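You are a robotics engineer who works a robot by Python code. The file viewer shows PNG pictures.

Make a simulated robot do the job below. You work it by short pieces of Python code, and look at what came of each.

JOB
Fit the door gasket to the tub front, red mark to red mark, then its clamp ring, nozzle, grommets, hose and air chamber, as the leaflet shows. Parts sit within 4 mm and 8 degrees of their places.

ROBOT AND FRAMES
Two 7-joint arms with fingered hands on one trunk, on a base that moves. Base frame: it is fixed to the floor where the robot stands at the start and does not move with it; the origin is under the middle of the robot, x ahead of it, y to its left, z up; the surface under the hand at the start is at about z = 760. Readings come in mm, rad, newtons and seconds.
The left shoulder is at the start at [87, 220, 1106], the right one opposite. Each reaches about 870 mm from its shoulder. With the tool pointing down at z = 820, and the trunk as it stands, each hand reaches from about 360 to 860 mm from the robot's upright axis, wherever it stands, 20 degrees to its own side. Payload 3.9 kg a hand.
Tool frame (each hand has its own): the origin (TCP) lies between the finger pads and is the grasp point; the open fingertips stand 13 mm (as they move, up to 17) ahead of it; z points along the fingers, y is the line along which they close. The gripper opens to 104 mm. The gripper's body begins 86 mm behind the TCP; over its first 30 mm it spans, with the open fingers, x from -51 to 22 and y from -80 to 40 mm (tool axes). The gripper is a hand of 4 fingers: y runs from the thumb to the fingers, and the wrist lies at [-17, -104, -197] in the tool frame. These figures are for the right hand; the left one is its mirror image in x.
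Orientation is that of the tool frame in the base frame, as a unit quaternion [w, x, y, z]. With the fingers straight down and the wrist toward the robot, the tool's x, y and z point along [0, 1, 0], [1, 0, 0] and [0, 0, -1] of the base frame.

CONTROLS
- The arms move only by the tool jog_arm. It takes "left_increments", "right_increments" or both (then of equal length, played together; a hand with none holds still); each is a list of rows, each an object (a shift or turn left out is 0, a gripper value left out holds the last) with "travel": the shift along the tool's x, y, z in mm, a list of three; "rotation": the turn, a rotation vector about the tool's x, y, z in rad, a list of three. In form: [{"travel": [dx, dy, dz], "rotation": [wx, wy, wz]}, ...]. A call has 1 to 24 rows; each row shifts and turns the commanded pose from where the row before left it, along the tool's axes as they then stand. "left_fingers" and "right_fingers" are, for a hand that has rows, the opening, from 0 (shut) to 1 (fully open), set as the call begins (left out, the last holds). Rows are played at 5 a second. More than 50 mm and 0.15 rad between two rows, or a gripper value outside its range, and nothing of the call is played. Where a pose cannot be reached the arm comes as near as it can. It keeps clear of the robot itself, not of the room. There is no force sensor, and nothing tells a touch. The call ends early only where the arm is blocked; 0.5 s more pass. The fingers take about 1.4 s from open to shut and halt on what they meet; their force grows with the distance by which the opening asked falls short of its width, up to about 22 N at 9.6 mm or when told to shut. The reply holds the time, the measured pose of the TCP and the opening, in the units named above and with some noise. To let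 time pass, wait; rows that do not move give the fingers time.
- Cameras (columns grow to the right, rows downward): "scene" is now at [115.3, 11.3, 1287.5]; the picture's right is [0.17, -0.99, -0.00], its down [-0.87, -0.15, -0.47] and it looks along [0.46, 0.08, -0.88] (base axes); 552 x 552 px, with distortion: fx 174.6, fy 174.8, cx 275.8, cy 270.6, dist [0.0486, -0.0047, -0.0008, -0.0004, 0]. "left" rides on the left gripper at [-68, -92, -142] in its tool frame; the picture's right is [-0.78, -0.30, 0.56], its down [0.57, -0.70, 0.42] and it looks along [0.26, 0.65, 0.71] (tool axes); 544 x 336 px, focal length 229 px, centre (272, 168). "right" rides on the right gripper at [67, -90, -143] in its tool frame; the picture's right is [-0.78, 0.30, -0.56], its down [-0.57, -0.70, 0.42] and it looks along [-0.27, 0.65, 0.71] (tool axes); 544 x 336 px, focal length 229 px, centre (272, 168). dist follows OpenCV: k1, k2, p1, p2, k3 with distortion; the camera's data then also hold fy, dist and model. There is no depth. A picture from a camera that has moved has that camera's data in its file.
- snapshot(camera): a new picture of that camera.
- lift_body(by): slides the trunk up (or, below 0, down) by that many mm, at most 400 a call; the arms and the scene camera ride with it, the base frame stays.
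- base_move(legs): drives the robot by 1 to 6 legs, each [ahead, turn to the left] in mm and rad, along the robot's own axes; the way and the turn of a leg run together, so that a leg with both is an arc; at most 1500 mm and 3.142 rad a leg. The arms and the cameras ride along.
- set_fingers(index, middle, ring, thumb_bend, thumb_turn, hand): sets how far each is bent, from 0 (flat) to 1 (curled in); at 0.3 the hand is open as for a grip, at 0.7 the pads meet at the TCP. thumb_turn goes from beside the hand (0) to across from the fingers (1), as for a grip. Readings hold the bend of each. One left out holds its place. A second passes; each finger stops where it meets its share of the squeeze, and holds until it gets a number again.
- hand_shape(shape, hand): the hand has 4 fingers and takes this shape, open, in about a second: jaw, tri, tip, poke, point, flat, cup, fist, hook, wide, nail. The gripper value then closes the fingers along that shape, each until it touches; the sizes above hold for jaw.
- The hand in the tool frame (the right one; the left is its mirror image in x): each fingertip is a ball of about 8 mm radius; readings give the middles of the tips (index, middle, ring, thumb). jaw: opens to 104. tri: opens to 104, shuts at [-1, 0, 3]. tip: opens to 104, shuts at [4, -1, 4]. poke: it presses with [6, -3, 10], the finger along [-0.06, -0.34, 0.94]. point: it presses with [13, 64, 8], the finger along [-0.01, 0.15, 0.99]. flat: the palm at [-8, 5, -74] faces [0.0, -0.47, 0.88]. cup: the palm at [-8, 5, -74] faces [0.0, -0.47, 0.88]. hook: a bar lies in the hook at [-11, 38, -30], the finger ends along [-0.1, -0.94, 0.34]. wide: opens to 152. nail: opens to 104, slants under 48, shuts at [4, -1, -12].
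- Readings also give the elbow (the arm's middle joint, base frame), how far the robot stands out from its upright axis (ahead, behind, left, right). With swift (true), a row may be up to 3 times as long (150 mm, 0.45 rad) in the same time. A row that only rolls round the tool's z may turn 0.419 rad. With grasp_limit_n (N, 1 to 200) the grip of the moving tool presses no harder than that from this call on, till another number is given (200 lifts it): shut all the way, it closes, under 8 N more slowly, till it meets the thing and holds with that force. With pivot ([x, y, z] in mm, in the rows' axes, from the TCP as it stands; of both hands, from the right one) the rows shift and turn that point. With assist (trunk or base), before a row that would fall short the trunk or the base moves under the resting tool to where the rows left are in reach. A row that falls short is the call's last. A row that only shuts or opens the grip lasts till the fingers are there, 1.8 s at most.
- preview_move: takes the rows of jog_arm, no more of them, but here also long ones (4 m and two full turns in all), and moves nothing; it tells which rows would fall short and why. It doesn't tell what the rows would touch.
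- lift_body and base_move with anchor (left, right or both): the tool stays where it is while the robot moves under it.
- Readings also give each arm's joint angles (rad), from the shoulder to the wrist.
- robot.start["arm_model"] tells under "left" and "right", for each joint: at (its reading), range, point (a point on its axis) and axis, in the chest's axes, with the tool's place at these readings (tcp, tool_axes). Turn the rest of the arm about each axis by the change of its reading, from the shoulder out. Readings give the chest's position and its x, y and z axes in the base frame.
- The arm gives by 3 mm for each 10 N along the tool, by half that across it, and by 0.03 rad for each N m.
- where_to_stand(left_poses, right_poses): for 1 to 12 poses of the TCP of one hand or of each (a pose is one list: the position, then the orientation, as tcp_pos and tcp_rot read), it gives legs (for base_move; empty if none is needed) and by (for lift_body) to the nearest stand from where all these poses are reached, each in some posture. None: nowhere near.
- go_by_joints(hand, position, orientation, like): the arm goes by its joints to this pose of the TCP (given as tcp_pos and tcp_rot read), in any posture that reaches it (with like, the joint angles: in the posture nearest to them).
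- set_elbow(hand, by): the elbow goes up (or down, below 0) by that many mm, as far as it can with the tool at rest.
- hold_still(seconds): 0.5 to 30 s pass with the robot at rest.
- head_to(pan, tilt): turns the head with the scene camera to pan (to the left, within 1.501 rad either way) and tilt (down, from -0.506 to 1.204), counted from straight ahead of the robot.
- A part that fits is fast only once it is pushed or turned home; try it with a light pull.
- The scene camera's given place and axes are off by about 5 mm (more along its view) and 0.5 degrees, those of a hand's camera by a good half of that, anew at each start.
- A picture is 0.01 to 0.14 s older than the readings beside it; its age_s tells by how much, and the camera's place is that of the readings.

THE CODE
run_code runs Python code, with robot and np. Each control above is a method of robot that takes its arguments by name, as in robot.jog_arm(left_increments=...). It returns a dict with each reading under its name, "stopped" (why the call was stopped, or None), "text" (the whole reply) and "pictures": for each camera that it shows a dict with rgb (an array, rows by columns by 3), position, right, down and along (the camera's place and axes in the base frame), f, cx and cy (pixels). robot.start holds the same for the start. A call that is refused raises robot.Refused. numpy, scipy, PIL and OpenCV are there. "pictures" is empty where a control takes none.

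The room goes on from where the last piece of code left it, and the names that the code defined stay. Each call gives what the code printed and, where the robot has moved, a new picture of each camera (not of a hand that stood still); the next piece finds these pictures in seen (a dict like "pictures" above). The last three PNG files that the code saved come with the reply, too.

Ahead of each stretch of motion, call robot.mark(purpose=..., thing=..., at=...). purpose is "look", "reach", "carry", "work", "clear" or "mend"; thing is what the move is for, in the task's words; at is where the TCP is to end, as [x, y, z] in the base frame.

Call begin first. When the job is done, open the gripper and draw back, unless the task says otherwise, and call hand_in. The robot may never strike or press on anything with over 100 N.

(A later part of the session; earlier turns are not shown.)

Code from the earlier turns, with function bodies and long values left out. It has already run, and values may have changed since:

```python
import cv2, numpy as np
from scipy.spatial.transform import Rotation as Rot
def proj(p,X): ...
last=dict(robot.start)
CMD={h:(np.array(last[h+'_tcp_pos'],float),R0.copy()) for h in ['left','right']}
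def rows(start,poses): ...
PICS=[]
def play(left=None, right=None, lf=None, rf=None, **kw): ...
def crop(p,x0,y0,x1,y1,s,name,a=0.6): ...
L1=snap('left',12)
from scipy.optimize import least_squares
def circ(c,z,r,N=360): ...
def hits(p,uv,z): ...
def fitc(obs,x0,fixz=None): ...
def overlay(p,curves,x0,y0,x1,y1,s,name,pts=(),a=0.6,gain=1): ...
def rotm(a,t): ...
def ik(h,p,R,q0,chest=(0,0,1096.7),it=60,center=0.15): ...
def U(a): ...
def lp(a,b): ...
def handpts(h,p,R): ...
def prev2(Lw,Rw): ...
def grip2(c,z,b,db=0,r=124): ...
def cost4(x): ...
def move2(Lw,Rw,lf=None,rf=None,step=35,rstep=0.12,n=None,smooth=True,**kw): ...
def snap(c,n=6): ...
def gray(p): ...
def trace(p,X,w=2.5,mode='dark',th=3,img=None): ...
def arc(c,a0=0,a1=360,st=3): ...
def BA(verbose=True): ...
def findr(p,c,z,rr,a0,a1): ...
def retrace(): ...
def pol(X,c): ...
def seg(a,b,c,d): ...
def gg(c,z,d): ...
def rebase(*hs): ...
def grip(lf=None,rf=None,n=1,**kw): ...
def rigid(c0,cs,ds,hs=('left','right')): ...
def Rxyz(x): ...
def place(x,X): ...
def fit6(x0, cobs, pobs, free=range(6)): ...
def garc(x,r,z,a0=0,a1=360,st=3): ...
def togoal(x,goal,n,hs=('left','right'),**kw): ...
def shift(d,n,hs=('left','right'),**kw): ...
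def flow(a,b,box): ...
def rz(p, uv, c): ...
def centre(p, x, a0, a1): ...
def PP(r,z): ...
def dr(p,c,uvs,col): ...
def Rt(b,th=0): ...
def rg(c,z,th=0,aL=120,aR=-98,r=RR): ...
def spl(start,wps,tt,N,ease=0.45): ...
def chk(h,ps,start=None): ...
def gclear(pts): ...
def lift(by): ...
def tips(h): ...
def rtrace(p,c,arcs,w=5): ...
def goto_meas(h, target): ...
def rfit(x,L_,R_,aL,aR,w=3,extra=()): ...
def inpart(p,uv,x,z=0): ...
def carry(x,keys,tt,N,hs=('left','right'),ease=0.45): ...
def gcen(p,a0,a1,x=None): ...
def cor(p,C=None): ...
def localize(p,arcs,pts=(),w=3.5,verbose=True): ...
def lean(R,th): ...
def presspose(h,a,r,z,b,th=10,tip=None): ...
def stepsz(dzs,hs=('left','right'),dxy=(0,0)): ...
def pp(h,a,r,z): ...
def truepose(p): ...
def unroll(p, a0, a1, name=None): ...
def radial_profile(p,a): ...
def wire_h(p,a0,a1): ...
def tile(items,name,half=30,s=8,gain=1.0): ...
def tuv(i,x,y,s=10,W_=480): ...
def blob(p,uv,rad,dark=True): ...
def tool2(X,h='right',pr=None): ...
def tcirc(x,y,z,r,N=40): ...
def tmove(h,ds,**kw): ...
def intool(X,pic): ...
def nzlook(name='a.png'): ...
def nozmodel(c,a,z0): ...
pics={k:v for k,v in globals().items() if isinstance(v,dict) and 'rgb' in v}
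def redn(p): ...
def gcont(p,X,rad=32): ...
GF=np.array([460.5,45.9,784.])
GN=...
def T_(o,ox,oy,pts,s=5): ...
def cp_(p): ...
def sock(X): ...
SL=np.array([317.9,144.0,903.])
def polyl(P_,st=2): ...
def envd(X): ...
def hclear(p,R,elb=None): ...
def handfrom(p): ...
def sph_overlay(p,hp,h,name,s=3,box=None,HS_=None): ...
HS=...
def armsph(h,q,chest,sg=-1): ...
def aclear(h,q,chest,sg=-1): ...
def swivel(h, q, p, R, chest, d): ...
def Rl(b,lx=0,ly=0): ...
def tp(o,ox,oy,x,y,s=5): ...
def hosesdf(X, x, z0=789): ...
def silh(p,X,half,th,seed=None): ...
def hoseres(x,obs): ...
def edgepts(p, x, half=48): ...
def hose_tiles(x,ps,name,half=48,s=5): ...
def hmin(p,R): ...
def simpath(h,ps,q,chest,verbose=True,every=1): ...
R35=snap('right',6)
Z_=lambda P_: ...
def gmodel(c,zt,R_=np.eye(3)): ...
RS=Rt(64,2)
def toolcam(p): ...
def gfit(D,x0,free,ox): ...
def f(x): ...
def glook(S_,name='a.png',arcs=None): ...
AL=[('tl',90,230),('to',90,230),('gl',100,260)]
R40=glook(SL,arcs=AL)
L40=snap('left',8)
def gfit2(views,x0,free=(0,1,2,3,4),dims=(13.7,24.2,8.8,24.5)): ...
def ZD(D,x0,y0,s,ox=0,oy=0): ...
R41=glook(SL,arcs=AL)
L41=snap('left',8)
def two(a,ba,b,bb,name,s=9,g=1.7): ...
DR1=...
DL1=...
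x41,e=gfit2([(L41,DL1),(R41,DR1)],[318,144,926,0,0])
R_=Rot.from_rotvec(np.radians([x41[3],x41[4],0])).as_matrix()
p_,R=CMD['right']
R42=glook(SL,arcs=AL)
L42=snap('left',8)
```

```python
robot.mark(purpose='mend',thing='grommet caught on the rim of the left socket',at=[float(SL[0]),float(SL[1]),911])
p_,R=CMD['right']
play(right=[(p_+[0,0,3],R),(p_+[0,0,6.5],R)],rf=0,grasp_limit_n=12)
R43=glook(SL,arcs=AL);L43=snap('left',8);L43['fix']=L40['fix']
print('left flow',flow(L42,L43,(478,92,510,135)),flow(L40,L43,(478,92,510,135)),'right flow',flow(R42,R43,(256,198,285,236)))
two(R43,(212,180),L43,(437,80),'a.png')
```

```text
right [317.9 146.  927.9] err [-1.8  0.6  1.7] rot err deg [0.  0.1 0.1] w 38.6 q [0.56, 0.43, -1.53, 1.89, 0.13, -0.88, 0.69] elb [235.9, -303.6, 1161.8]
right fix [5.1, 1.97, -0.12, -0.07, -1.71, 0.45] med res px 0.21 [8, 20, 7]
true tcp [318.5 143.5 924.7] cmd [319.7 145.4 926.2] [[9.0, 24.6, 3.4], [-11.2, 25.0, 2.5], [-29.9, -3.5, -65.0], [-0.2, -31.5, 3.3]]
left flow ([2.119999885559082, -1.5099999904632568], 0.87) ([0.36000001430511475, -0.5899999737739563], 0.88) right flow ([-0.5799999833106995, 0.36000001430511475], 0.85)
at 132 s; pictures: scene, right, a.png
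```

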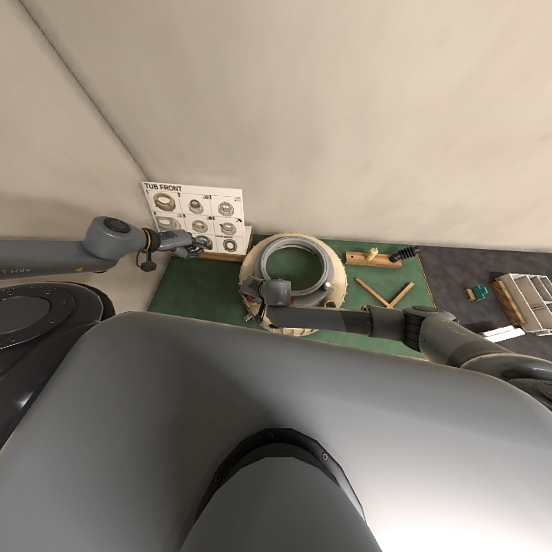

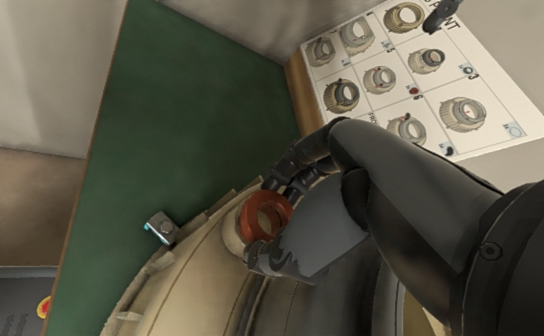

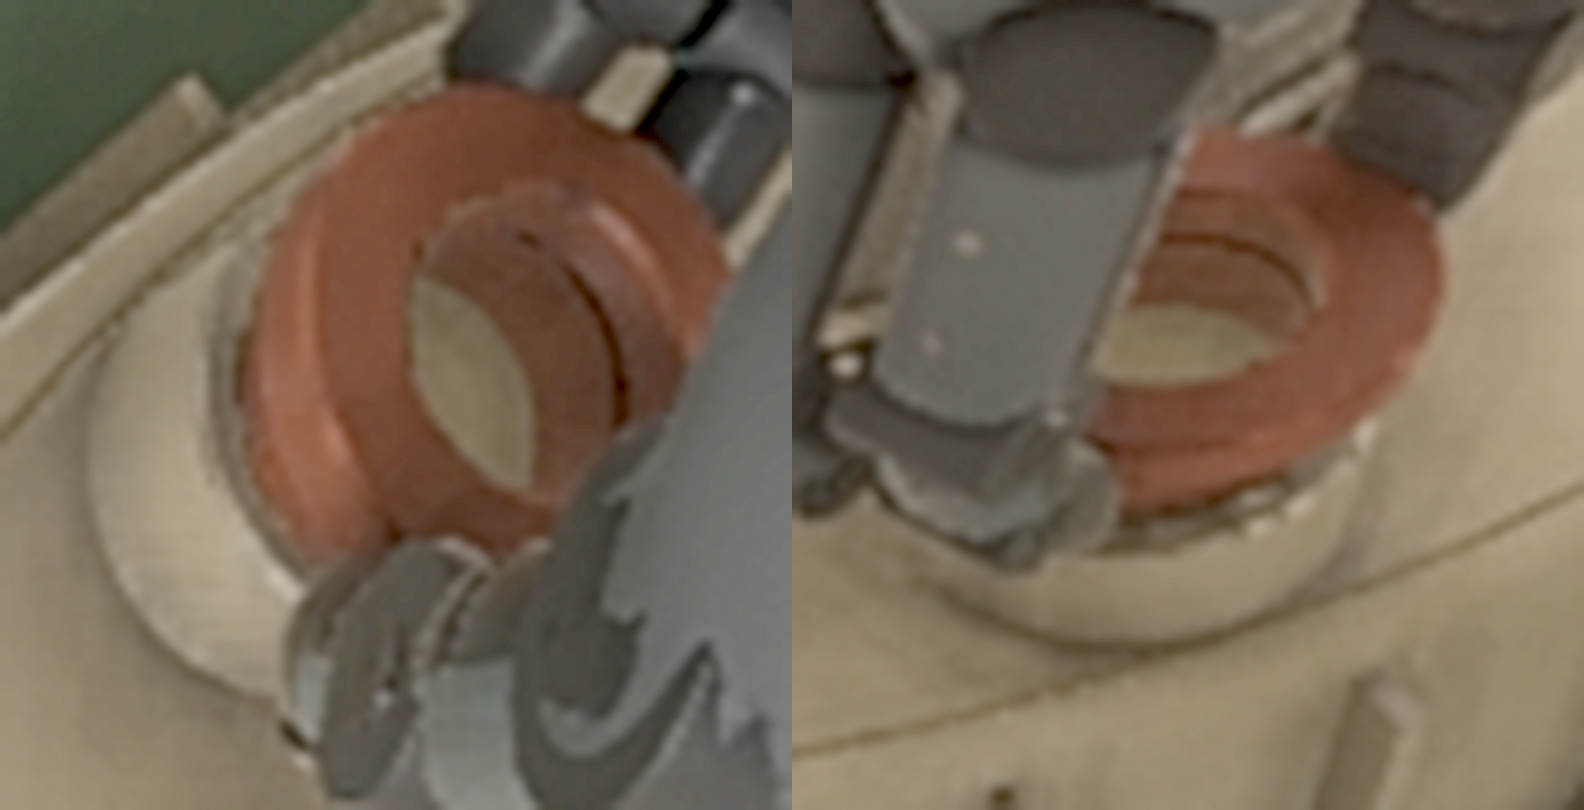

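```python
DR3=ZD(dict(ht=[(540,181),(600,200),(655,260),(685,330),(450,208),(415,255),(410,340),(425,400),(470,455),(520,490)],sm=[(525,237),(575,275),(610,330),(622,390)],hb=[(430,280),(480,315),(518,370),(533,430),(530,480)],bo=[(245,400),(258,480),(300,555)],sk=[(88,470),(115,590),(190,665),(270,692),(110,350)],so=[(205,400),(222,500),(275,580)],si=[(238,380),(245,470),(290,550)]),212,180,9)
DL3=ZD(dict(ht=[(1190,190),(1260,203),(1315,245),(1327,295),(1290,345),(1220,378),(1140,386)],sm=[(1170,236),(1240,242),(1295,275)],hb=[(1140,305),(1210,308),(1270,330)],sk=[(1020,625),(1130,642),(1250,615),(1340,545)],so=[(1130,552),(1250,535),(1350,460)]),437,80,9,792)
R43['fix']=R40['fix']*0.5+R42['fix']*0.5
for nm,p,D in (('R',R43,DR3),('L',L43,DL3)):
    q_=cor(p);f=lambda x:np.r_[np.linalg.norm(hits(q_,D['sk'],881)[:,:2]-x,axis=1)-22,np.linalg.norm(hits(q_,D['so'],903)[:,:2]-x,axis=1)-22]
    r=least_squares(f,SL[:2]);print(nm,'socket',r.x,np.round(r.fun,1))
    for k,z in (('ht',928),('sm',919.2),('hb',903.7),('bo',903.7),('si',903)):
        if k in D: print(k,[pol(X,r.x)[:2] for X in hits(q_,D[k],z)])
```

```text
R socket [318.6 143.8] [ 0.3  1.1  0.5 -0.1  0.7 -1.3 -0.6 -0.5]
ht [(13.8, 89.5), (14.6, 62.8), (14.7, 33.0), (14.9, 6.4), (13.8, 134.6), (14.5, 159.4), (14.7, -170.7), (15.2, -151.5), (14.8, -129.3), (14.7, -108.6)]
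sm [(12.9, 70.7), (13.3, 43.5), (13.8, 17.7), (13.9, -6.0)]
hb [(13.5, 75.2), (13.6, 48.0), (14.0, 20.4), (14.4, -3.9), (14.8, -23.6)]
bo [(17.1, -177.4), (17.8, -153.7), (18.5, -130.0)]
si [(17.4, 176.0), (18.2, -157.8), (18.5, -132.5)]
L socket [318.2 144.3] [ 0.4  0.3  0.2  0.5 -0.8 -0.  -0.4]
ht [(15.8, -83.5), (15.6, -109.4), (15.2, -141.2), (15.3, -169.3), (14.7, 162.4), (13.8, 133.4), (12.9, 102.8)]
sm [(15.6, -78.8), (15.8, -103.9), (15.4, -132.0)]
hb [(16.3, -71.4), (16.3, -96.3), (16.4, -121.3)]
at 132 s; pictures: none, as the robot has not moved
```

```python
robot.mark(purpose='carry',thing='grommet into the left socket',at=[float(SL[0]),float(SL[1]),911])
p_,R=CMD['right'];d=np.array([1.1,1.1,0])
play(right=[(p_+d,R),(p_+d+[0,0,-1.5],R),(p_+d+[0,0,-3.5],R),(p_+d+[0,0,-6],R)])
R44=glook(SL,arcs=AL);L44=snap('left',8);L44['fix']=L40['fix']
print('left flow',flow(L43,L44,(478,92,510,135)),'right flow',flow(R43,R44,(256,198,285,236)))
two(R44,(212,180),L44,(437,80),'a.png')
```

```text
right [318.6 147.6 920.1] err [-2.2  1.1 -0.1] rot err deg [0.  0.1 0.1] w 37.9 q [0.55, 0.43, -1.53, 1.87, 0.13, -0.86, 0.69] elb [235.4, -303.1, 1163.6]
right fix [1.29, 0.4, 0.59, -0.02, -0.25, 0.05] med res px 0.16 [8, 17, 6]
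true tcp [320.2 146.4 920.3] cmd [320.8 146.5 920.2] [[9.0, 24.6, 3.4], [-11.2, 25.0, 2.5], [-29.9, -3.5, -65.0], [-0.2, -31.5, 3.3]]
left flow ([-2.380000114440918, 2.490000009536743], 0.77) right flow ([0.07999999821186066, 0.2199999988079071], 0.97)
at 133 s; pictures: scene, right, a.png
```

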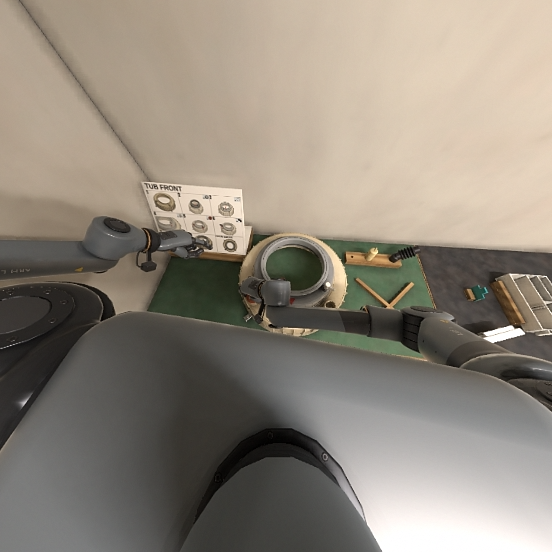

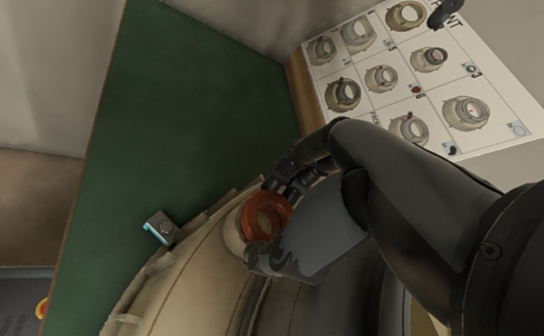

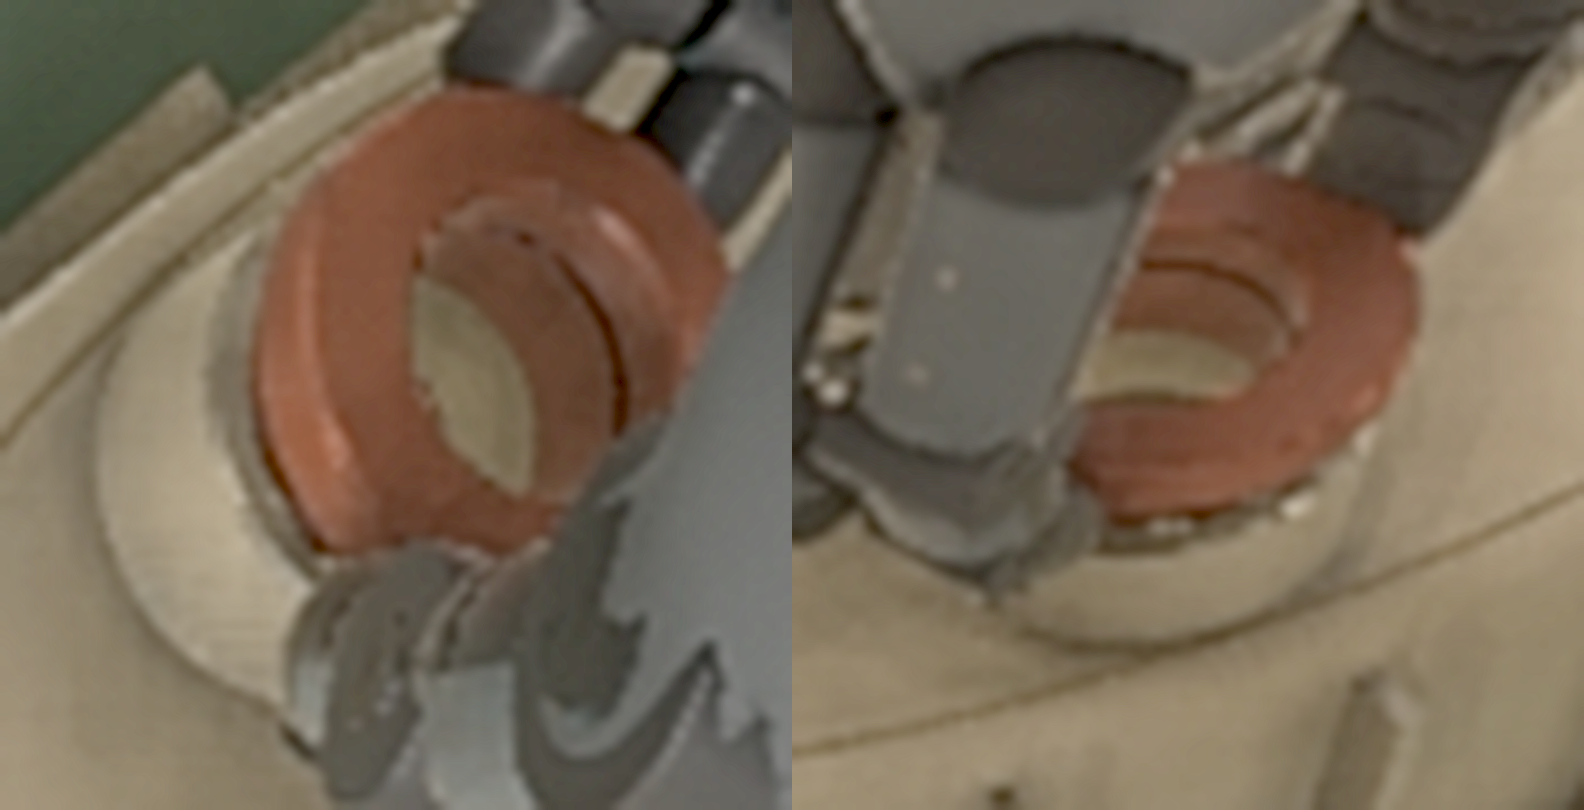

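```python
p_,R=CMD['right']
play(right=[(p_+[-0.2,-0.2,dz],R) for dz in (-3.5,-7,-10)],rf=0,grasp_limit_n=20)
L45=snap('left',6);R45=snap('right',6)
robot.mark(purpose='work',thing='press the grommet home',at=[float(SL[0]),float(SL[1]),909])
p_,R=CMD['right']
play(right=[(p_+[0,0,dz],R) for dz in (-2,-4,-6,-6)])
R46=glook(SL,arcs=AL);L46=snap('left',8);L46['fix']=L45['fix']=L40['fix']
print('left flow',flow(L44,L45,(478,95,510,135)),flow(L45,L46,(476,100,505,138)),'right flow',flow(R44,R45,(256,198,285,236)),flow(R45,R46,(256,198,285,236)))
two(R45,(212,180),L45,(437,80),'b.png');two(R46,(212,180),L46,(437,80),'a.png')
```

```text
right [318.1 147.7 912.3] err [-2.5  1.4  2.1] rot err deg [0.  0.1 0.1] w 36.3 q [0.54, 0.42, -1.54, 1.84, 0.11, -0.84, 0.69] elb [230.0, -302.4, 1156.8]
right [317.8 147.7 909.3] err [-2.8  1.4  5.1] rot err deg [0.2 0.2 0.2] w 36.3 q [0.55, 0.42, -1.55, 1.83, 0.11, -0.83, 0.71] elb [232.8, -302.3, 1160.5]
right fix [0.57, 0.66, 1.28, 0.23, -0.0, 0.08] med res px 0.12 [7, 16, 3]
true tcp [319.8 147.2 908.1] cmd [320.6 146.3 904.2] [[9.0, 24.6, 3.4], [-10.1, 24.9, 4.0], [-29.9, -3.5, -65.0], [-0.9, -29.6, 2.2]]
left flow ([-0.9399999976158142, 4.019999980926514], 0.63) ([-1.649999976158142, 1.9299999475479126], 0.85) right flow ([1.0499999523162842, 0.3100000023841858], 0.41) ([0.6600000262260437, -0.15000000596046448], 0.85)
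at 135 s; pictures: scene, right, b.png, a.png
```

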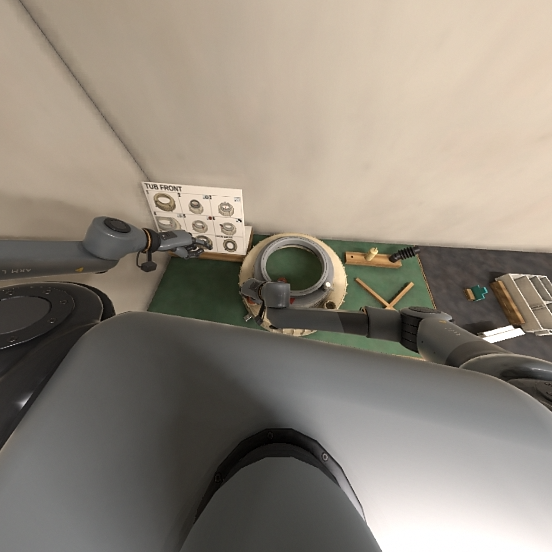

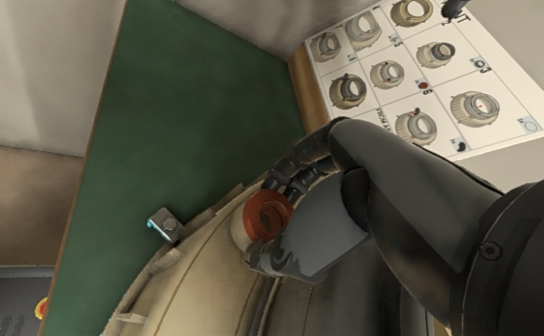

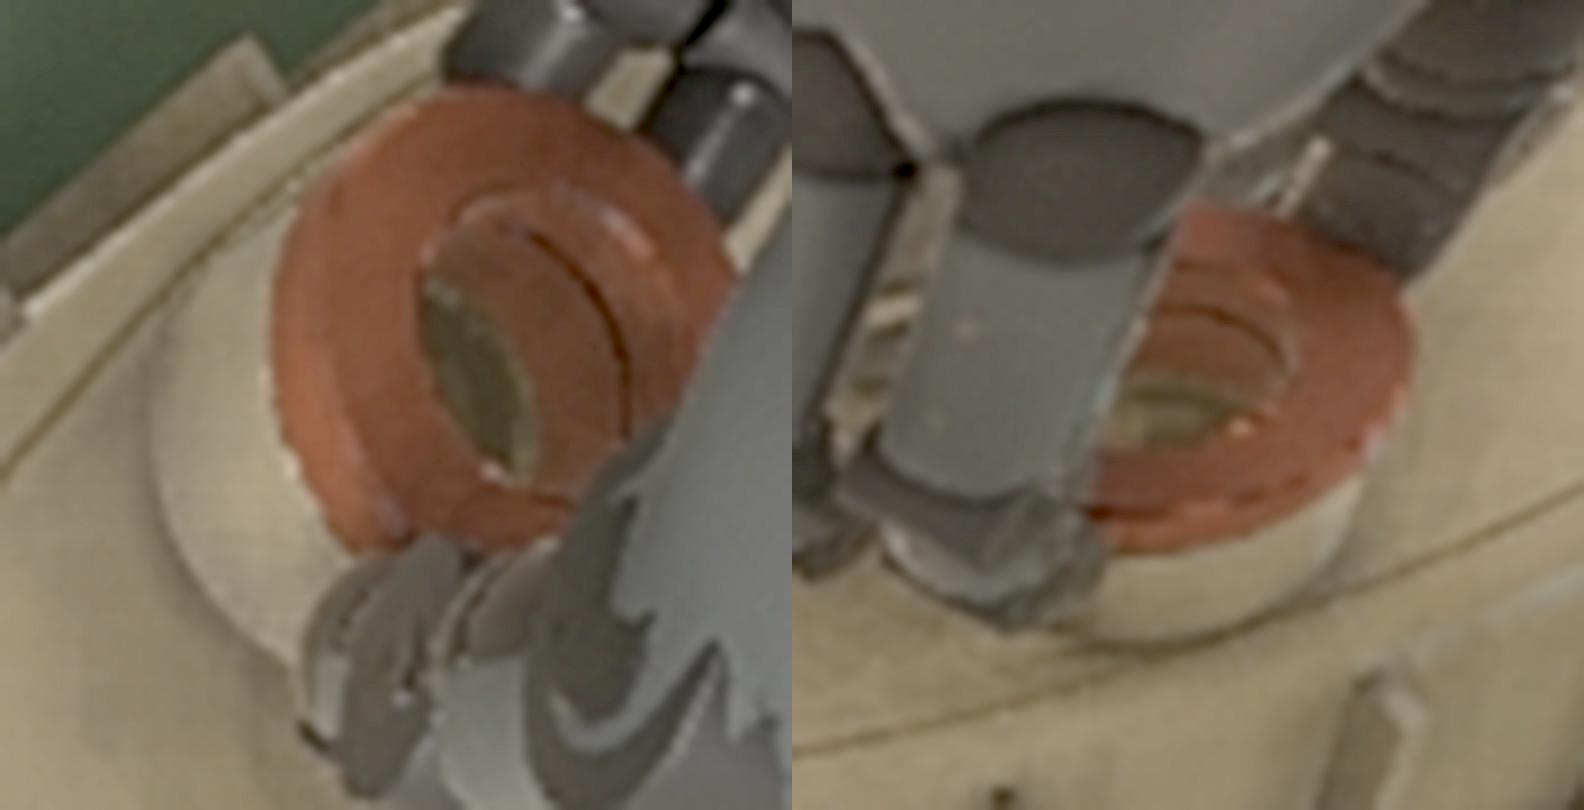

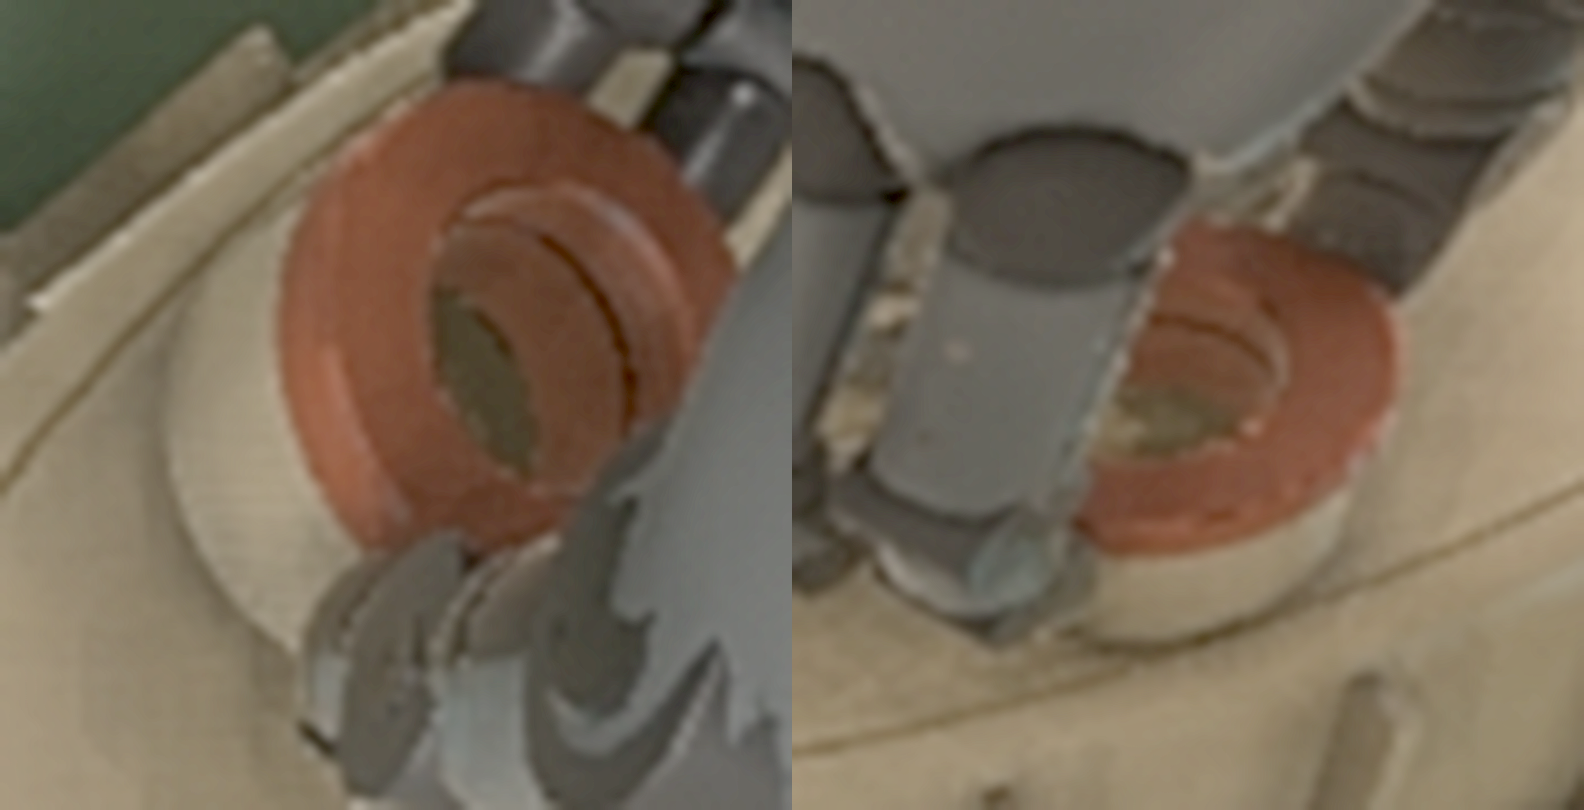

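```python
p_,R=CMD['right']
play(right=[(p_+[0,0,dz],R) for dz in (-1.5,-3,-3)])
L47=snap('left',8);R47=snap('right',6);L47['fix']=L40['fix']
robot.mark(purpose='work',thing='light test pull on the grommet',at=[float(SL[0]),float(SL[1]),911])
play(right=[(p_+[0,0,dz],R) for dz in (0.5,3.5,6,6)])
L48=snap('left',8);R48=snap('right',6);L48['fix']=L40['fix'];print(last['right_fingertips'])
bx=(478,104,505,140)
print('left flow',flow(L46,L47,bx),flow(L47,L48,bx),flow(L45,L48,bx),'hand',flow(L46,L47,(452,85,484,125)),flow(L47,L48,(452,85,484,125)),flow(L45,L48,(452,85,484,125)))
two(L47,(437,80),L48,(437,80),'a.png');two(R47,(212,180),R48,(212,180),'b.png')
```

```text
right [318.2 147.4 909.6] err [-2.4  1.1  8.4] rot err deg [0.2 0.  0.2] w 36.4 q [0.55, 0.42, -1.55, 1.82, 0.11, -0.82, 0.71] elb [232.5, -300.8, 1159.9]
right [316.5 146.8 911.3] err [-4.1  0.5  1.1] rot err deg [-0.1  0.1  0.2] w 36.5 q [0.55, 0.42, -1.55, 1.84, 0.11, -0.84, 0.71] elb [235.0, -300.9, 1160.8]
[[9.0, 24.6, 3.4], [-10.1, 24.9, 4.0], [-29.9, -3.5, -65.0], [-0.1, -29.8, 2.6]]
left flow ([-0.4699999988079071, 0.33000001311302185], 0.93) ([2.049999952316284, -1.159999966621399], 0.89) ([0.05999999865889549, 0.7599999904632568], 0.87) hand ([-0.4399999976158142, 0.699999988079071], 0.95) ([1.649999976158142, -2.180000066757202], 0.95) ([-0.20999999344348907, 1.3600000143051147], 0.96)
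at 136 s; pictures: scene, a.png, b.png
```

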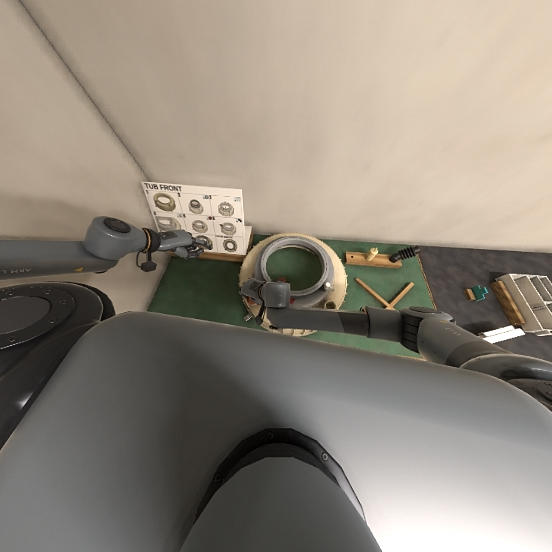

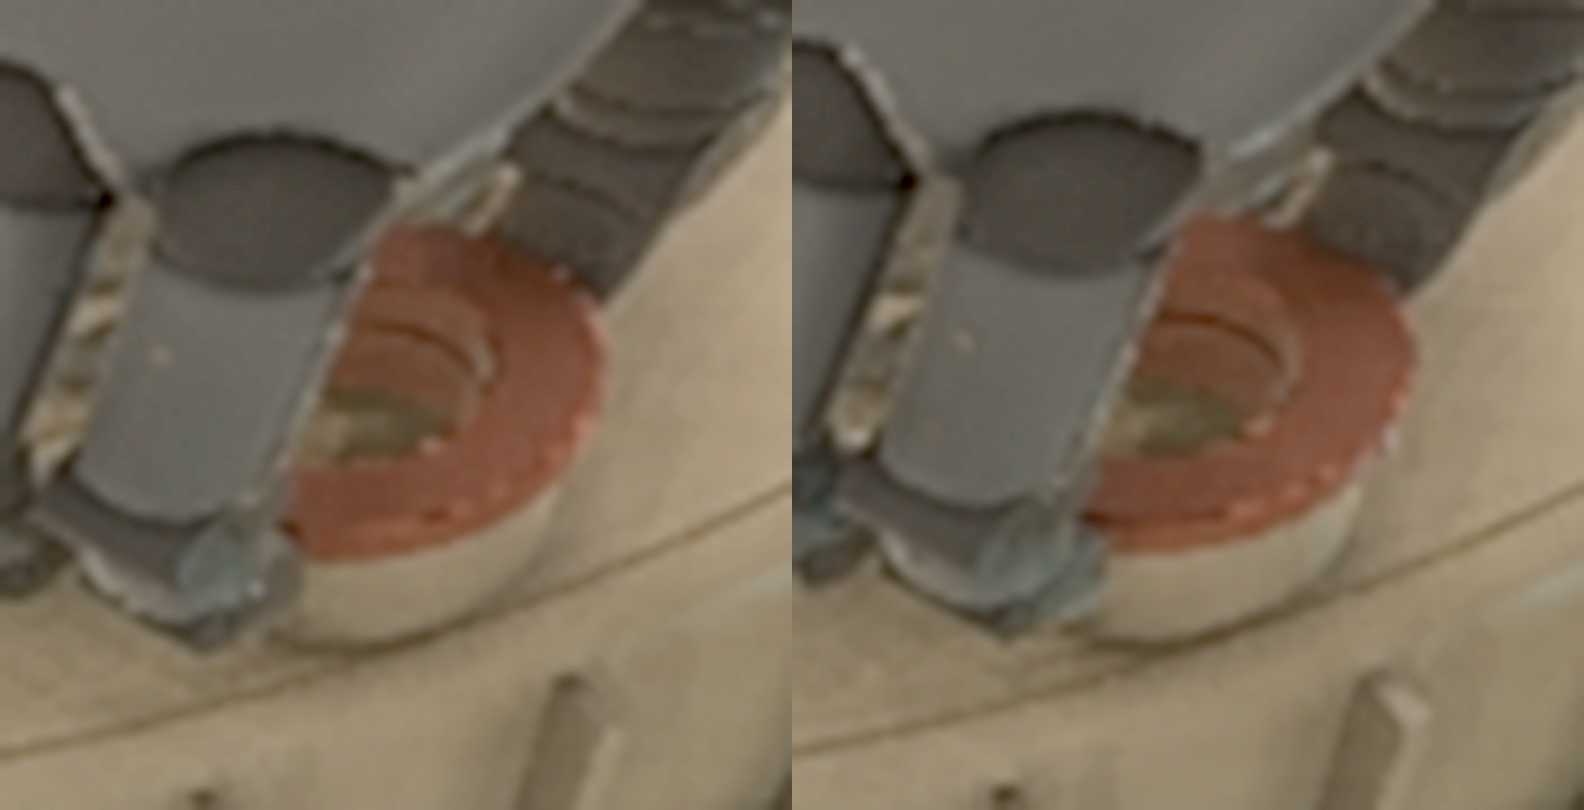

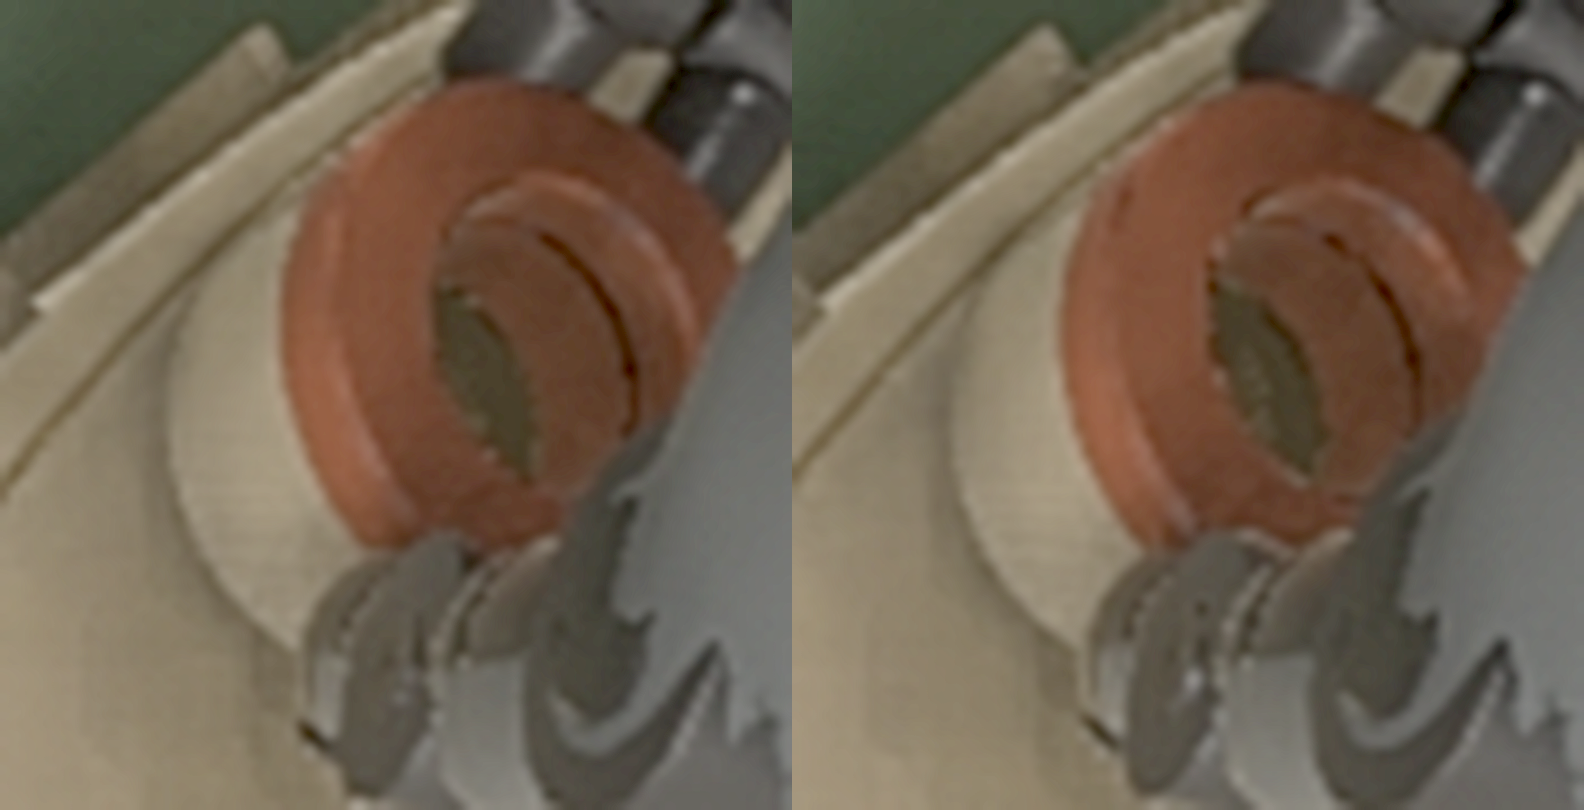

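```python
def flow0(a,b,box,init):
    x0,y0,x1,y1=box;A_=gray(a).astype(np.float32);B_=gray(b).astype(np.float32)
    A_=A_-cv2.GaussianBlur(A_,(0,0),4);B_=B_-cv2.GaussianBlur(B_,(0,0),4)
    M=np.array([[1,0,x0+init[0]],[0,1,y0+init[1]]],np.float32)
    cc_,M=cv2.findTransformECC(A_[y0:y1,x0:x1],B_,M,cv2.MOTION_TRANSLATION,(3,100,1e-5),None,3)
    return np.round([M[0,2]-x0,M[1,2]-y0],2),round(cc_,2)
Xk=np.r_[SL[:2],920]+Rt(64,2)@np.array([12,42,-55]);q_=cor(L40);print(proj(q_,Xk),[proj(q_,Xk+d)[0]-proj(q_,Xk)[0] for d in ([1,0,0],[0,1,0],[0,0,-1])])
for nm,p,c in (('43',L43,(319.7,145.4,926.2)),('45',L45,(320.6,146.3,910.2)),('46',L46,(320.6,146.3,904.2)),('47',L47,(320.6,146.3,901.2)),('48',L48,(320.6,146.3,910.2))):
    ex=proj(q_,Xk+np.array(c)-[320.8,146.5,920.2])[0]-proj(q_,Xk)[0]
    print(nm,'free would be',ex,'seen',flow0(L44,p,(450,72,484,112),ex*0.85))
```

```text
[[453.8 116.4]] [array([-1.3, -0.2]), array([-0.5,  0.9]), array([-0. ,  0.6])]
43 free would be [ 2.  -4.6] seen (array([ 2.5, -4.6], dtype=float32), 0.94)
45 free would be [0.3 5.8] seen (array([1.7, 6.7], dtype=float32), 0.92)
46 free would be [0.2 9.3] seen (array([-0.1,  9.6], dtype=float32), 0.88)
47 free would be [ 0.2 10.9] seen (array([-0.3, 10.4], dtype=float32), 0.84)
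48 free would be [0.3 5.8] seen (array([1.3, 8.1], dtype=float32), 0.89)
at 136 s; pictures: none, as the robot has not moved
```

```python
HS['tipf']=([0,45,4],10);HS['tipt']=([0,-47,2],10);HS['kn1']=([12,60,-35],12);HS['th']=([0,-53,-40],16)
print(fitc([(cor(R35),gcont(R35,GF))],[GF[0],GF[1],24,781],781),fitc([(cor(R35),gcont(R35,GN))],[GN[0],GN[1],24,781],781))
RF=Rt(101,0);gf_=np.r_[GF[:2]+[2.5,-1.0],781.5];p0=CMD['right'][0]+[0,0,-2.2]
Wa=spl((p0,RS),[(p0+[-3,3,35],RS),(p0+[0,0,85],Rt(67,2)),([372,105,1018],Rt(80,1)),([440,45,1010],Rt(95)),(gf_+[4,-18,175],RF)],[0,.14,.3,.55,.8,1],12,ease=0.15)
Wb=spl(Wa[-1],[(gf_+[7,-20,118],RF),(gf_+[5,-6,78],RF),(gf_+[7,3,52],RF),(gf_+[4,4,30],RF)],[0,.36,.64,.83,1],7,ease=0.1)
Wc=spl(Wb[-1],[(gf_+[1,1,12],RF),(gf_,RF)],[0,.55,1],4)
W=Wa+Wb+Wc;chk('right',W)
q=simpath('right',W,np.array(last['right_joint angles']),last['chest position'])
print(aclear('right',q,last['chest position']))
r=robot.preview_move(right_increments=rows(CMD['right'],W));print(r['text'])
```

```text
(array([461.8,  44.8,  24.7, 781. ]), 0.89) (array([384.6,  35.4,  25.2, 781. ]), 0.34)
right 23 max step 35.8 0.093
0 [318. 149. 925.] e 0.0 mg 0.64 th 25 [0.6, 0.4, -1.5, 1.9, 0.1, -0.9, 0.7] [ 236. -301. 1162.]
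1 [318. 149. 947.] e 0.0 mg 0.58 tipt 26 [0.6, 0.4, -1.5, 1.9, 0.2, -0.9, 0.7] [ 241. -303. 1166.]
2 [319. 148. 976.] e 0.0 mg 0.49 tipt 36 [0.6, 0.5, -1.5, 2.0, 0.2, -1.0, 0.7] [ 252. -307. 1175.]
3 [322. 145. 996.] e 0.0 mg 0.44 tipt 48 [0.7, 0.5, -1.5, 2.1, 0.3, -1.0, 0.6] [ 263. -312. 1186.]
4 [ 337.  133. 1009.] e 0.0 mg 0.41 tipt 34 [0.7, 0.5, -1.4, 2.1, 0.4, -1.0, 0.5] [ 278. -324. 1205.]
5 [ 359.  115. 1017.] e 0.0 mg 0.4 tipt 27 [0.8, 0.6, -1.4, 2.1, 0.6, -0.9, 0.4] [ 292. -339. 1230.]
6 [ 382.   96. 1018.] e 0.0 mg 0.42 tipt 30 [0.9, 0.7, -1.4, 2.1, 0.8, -0.8, 0.2] [ 303. -352. 1255.]
7 [ 409.   72. 1016.] e 0.0 mg 0.47 tipf 25 [0.9, 0.8, -1.4, 2.0, 1.1, -0.8, -0.0] [ 312. -362. 1281.]
8 [ 433.   51. 1012.] e 0.0 mg 0.54 tipf 25 [1.0, 0.8, -1.4, 2.0, 1.3, -0.7, -0.3] [ 319. -366. 1300.]
9 [ 448.   39. 1004.] e 0.0 mg 0.61 tipf 28 [1.0, 0.8, -1.4, 1.9, 1.4, -0.8, -0.5] [ 322. -363. 1302.]
10 [460.  31. 983.] e 0.0 mg 0.7 tipf 31 [1.0, 0.7, -1.4, 1.8, 1.5, -0.8, -0.6] [ 322. -357. 1293.]
11 [467.  27. 956.] e 0.0 mg 0.81 kn1 22 [1.0, 0.7, -1.4, 1.7, 1.6, -0.8, -0.8] [ 321. -347. 1280.]
12 [469.  25. 935.] e 0.0 mg 0.87 kn1 21 [0.9, 0.7, -1.4, 1.6, 1.6, -0.8, -0.8] [ 318. -340. 1267.]
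13 [470.  25. 912.] e 0.0 mg 0.94 kn1 23 [0.9, 0.6, -1.4, 1.6, 1.5, -0.8, -0.9] [ 314. -332. 1254.]
14 [470.  26. 890.] e 0.0 mg 0.97 kn1 24 [0.9, 0.6, -1.4, 1.5, 1.5, -0.8, -0.9] [ 310. -322. 1242.]
15 [468.  35. 869.] e 0.0 mg 0.91 kn3 26 [0.8, 0.5, -1.4, 1.4, 1.5, -0.7, -0.9] [ 307. -306. 1229.]
16 [469.  44. 848.] e 0.0 mg 0.84 cam 23 [0.8, 0.4, -1.4, 1.3, 1.5, -0.7, -1.0] [ 303. -288. 1217.]
17 [470.  48. 829.] e 0.0 mg 0.77 cam 22 [0.8, 0.4, -1.3, 1.2, 1.5, -0.7, -1.1] [ 299. -272. 1207.]
18 [467.  49. 811.] e 0.0 mg 0.73 cam 22 [0.8, 0.3, -1.3, 1.1, 1.6, -0.7, -1.1] [ 293. -261. 1198.]
19 [466.  48. 804.] e 0.0 mg 0.71 cam 20 [0.8, 0.3, -1.3, 1.1, 1.5, -0.7, -1.1] [ 290. -257. 1194.]
20 [464.  46. 795.] e 0.0 mg 0.69 drum 15 [0.7, 0.3, -1.3, 1.1, 1.5, -0.7, -1.2] [ 286. -251. 1190.]
21 [463.  45. 787.] e 0.0 mg 0.66 drum 12 [0.7, 0.3, -1.3, 1.0, 1.5, -0.8, -1.2] [ 283. -245. 1186.]
22 [463.  45. 782.] e 0.0 mg 0.64 drum 10 [0.7, 0.2, -1.3, 1.0, 1.5, -0.8, -1.2] [ 281. -240. 1183.]
worst 0.0 0.4 10.0
{'neck': 42, 'flange': 70, 'palm': 71, 'palm2': 53, 'cam': 18, 'brk': 55, 'cable': 35, 'kn1': 59, 'kn3': 57, 'th': 130, 'tipf': 102, 'tipt': 160, 'th2': 119, 'drum': 10, 'fore': 44}
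every row is in reach
right fingertips at the last pose, as now bent (base frame): [[446.0, 68.0, 779.0], [466.0, 72.0, 779.0], [490.0, 47.0, 848.0], [466.0, 16.0, 780.0]]
at 136 s; pictures: scene
```

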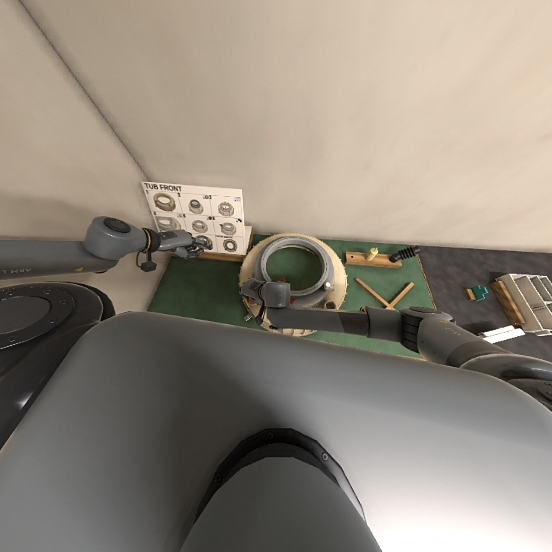

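```python
robot.mark(purpose='reach',thing='second grommet',at=[float(GF[0]),float(GF[1]),782])
play(right=[(p0,RS),(p0,RS),(p0+[0,0,3],RS)]+Wa+Wb,rf=0.68)
R49=snap('right',8);L49=snap('left',8);S49=snap('scene',4);L49['fix']=L40['fix']
P_,R=handfrom(R49);print(P_,last['right_fingertips'])
q=simpath('right',Wc,np.array(last['right_joint angles']),last['chest position'],verbose=False)
def gm(c,zt): return [circ(c,zt+dz,r_,50) for dz,r_ in ((0,24.2),(0,13.7),(-8.8,24.2),(-24,13.7))]
overlay(cor(R49),gm(GF,784),205,165,305,275,8,'a.png',gain=1.6)
overlay(cor(L49),gm(SL,911.8)+[circ(SL,881,22,50)],437,80,525,170,9,'b.png',gain=1.6)
crop(S49,200,200,400,360,5,'c.png')
```

```text
right [464.3  48.9 812.3] err [-2.7  0.   0.8] rot err deg [0.1 0.  0.1] w 72.2 q [0.84, 0.34, -1.43, 1.15, 1.66, -0.67, -1.12] elb [305.0, -263.1, 1214.3]
[465.4  49.6 811.5] [[10.6, 42.8, 4.3], [-11.0, 43.1, 3.8], [-30.5, -7.4, -53.8], [0.2, -44.1, 3.1]]
3 [463.  45. 782.] e 0.0 mg 0.66 drum 10 [0.8, 0.3, -1.3, 1.0, 1.6, -0.7, -1.2] [ 287. -240. 1191.]
worst 0.0 0.66 10.0
at 141 s; pictures: scene, right, a.png, b.png, c.png
```

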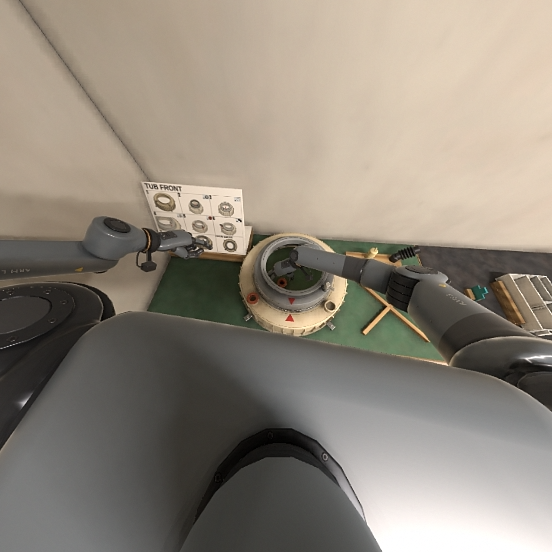

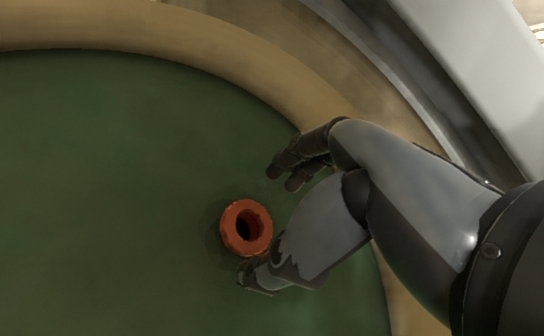

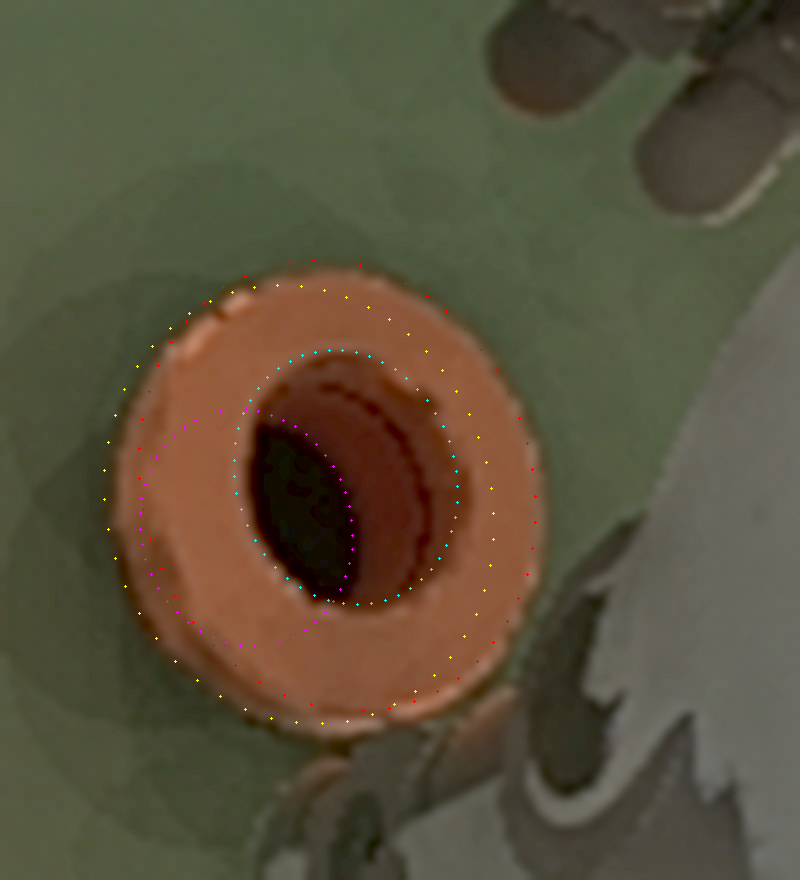

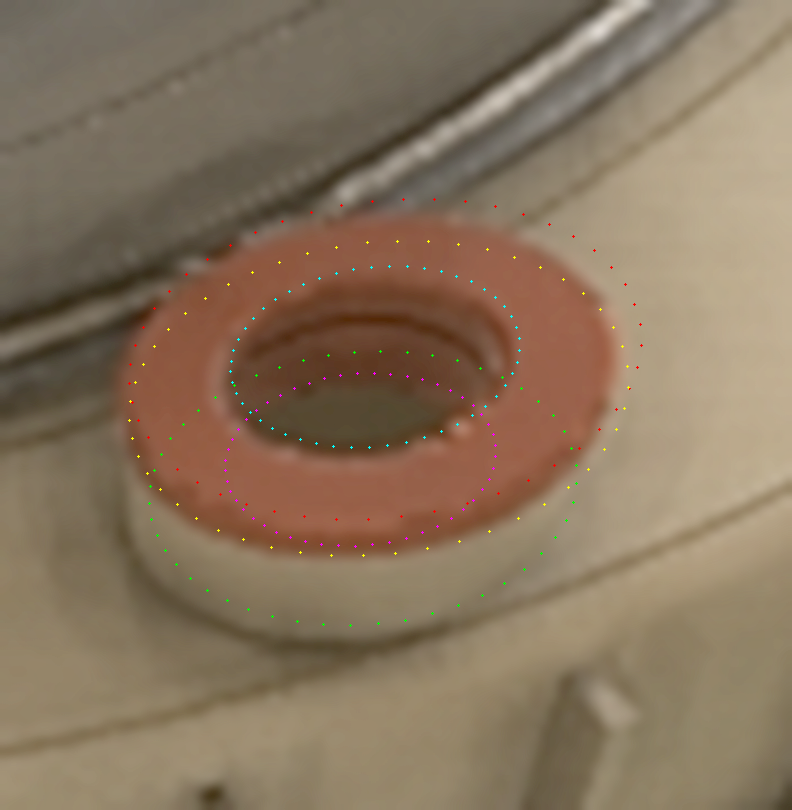

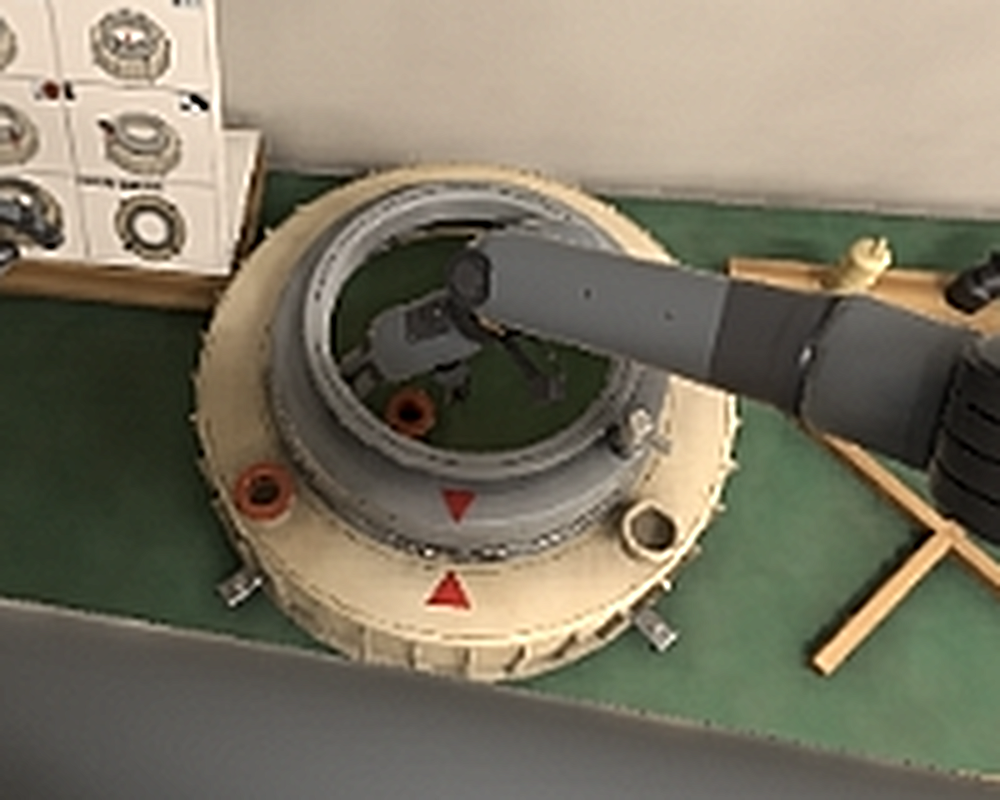

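```python
gf_=np.array([462.6,46.0,782.3])
Wc=spl(CMD['right'],[(gf_+[1,0.5,12],RF),(gf_,RF)],[0,.55,1],4)
play(right=Wc)
R50=snap('right',6)
grip(rf=0,grasp_limit_n=12)
R51=snap('right',8);P_,R=handfrom(R51);print(P_,tips('right'))
two(R50,(212,180),R51,(212,180),'a.png')
```

```text
right [459.2  45.1 782.2] err [-3.4 -0.9 -0.1] rot err deg [0.1 0.  0.1] w 72.2 q [0.81, 0.28, -1.43, 1.01, 1.72, -0.66, -1.24] elb [294.3, -242.7, 1199.0]
right [459.6  45.  782.3] err [-3. -1. -0.] rot err deg [ 0.  -0.1  0.1] w 40.5 q [0.81, 0.28, -1.43, 1.01, 1.72, -0.66, -1.24] elb [296.1, -244.1, 1202.5]
[[8.6, 26.0, 4.2], [-11.2, 25.5, 3.6], [-29.7, -6.6, -55.2], [-0.5, -31.9, 3.0]] [0.56, 0.57, 0.96, 0.54, 1.0]
[461.5  44.7 781.9] [[446.1  68.9 778.1]
 [465.7  72.2 778.7]
 [489.9  44.2 837.6]
 [466.3  13.8 779.3]]
at 144 s; pictures: scene, right, a.png
```

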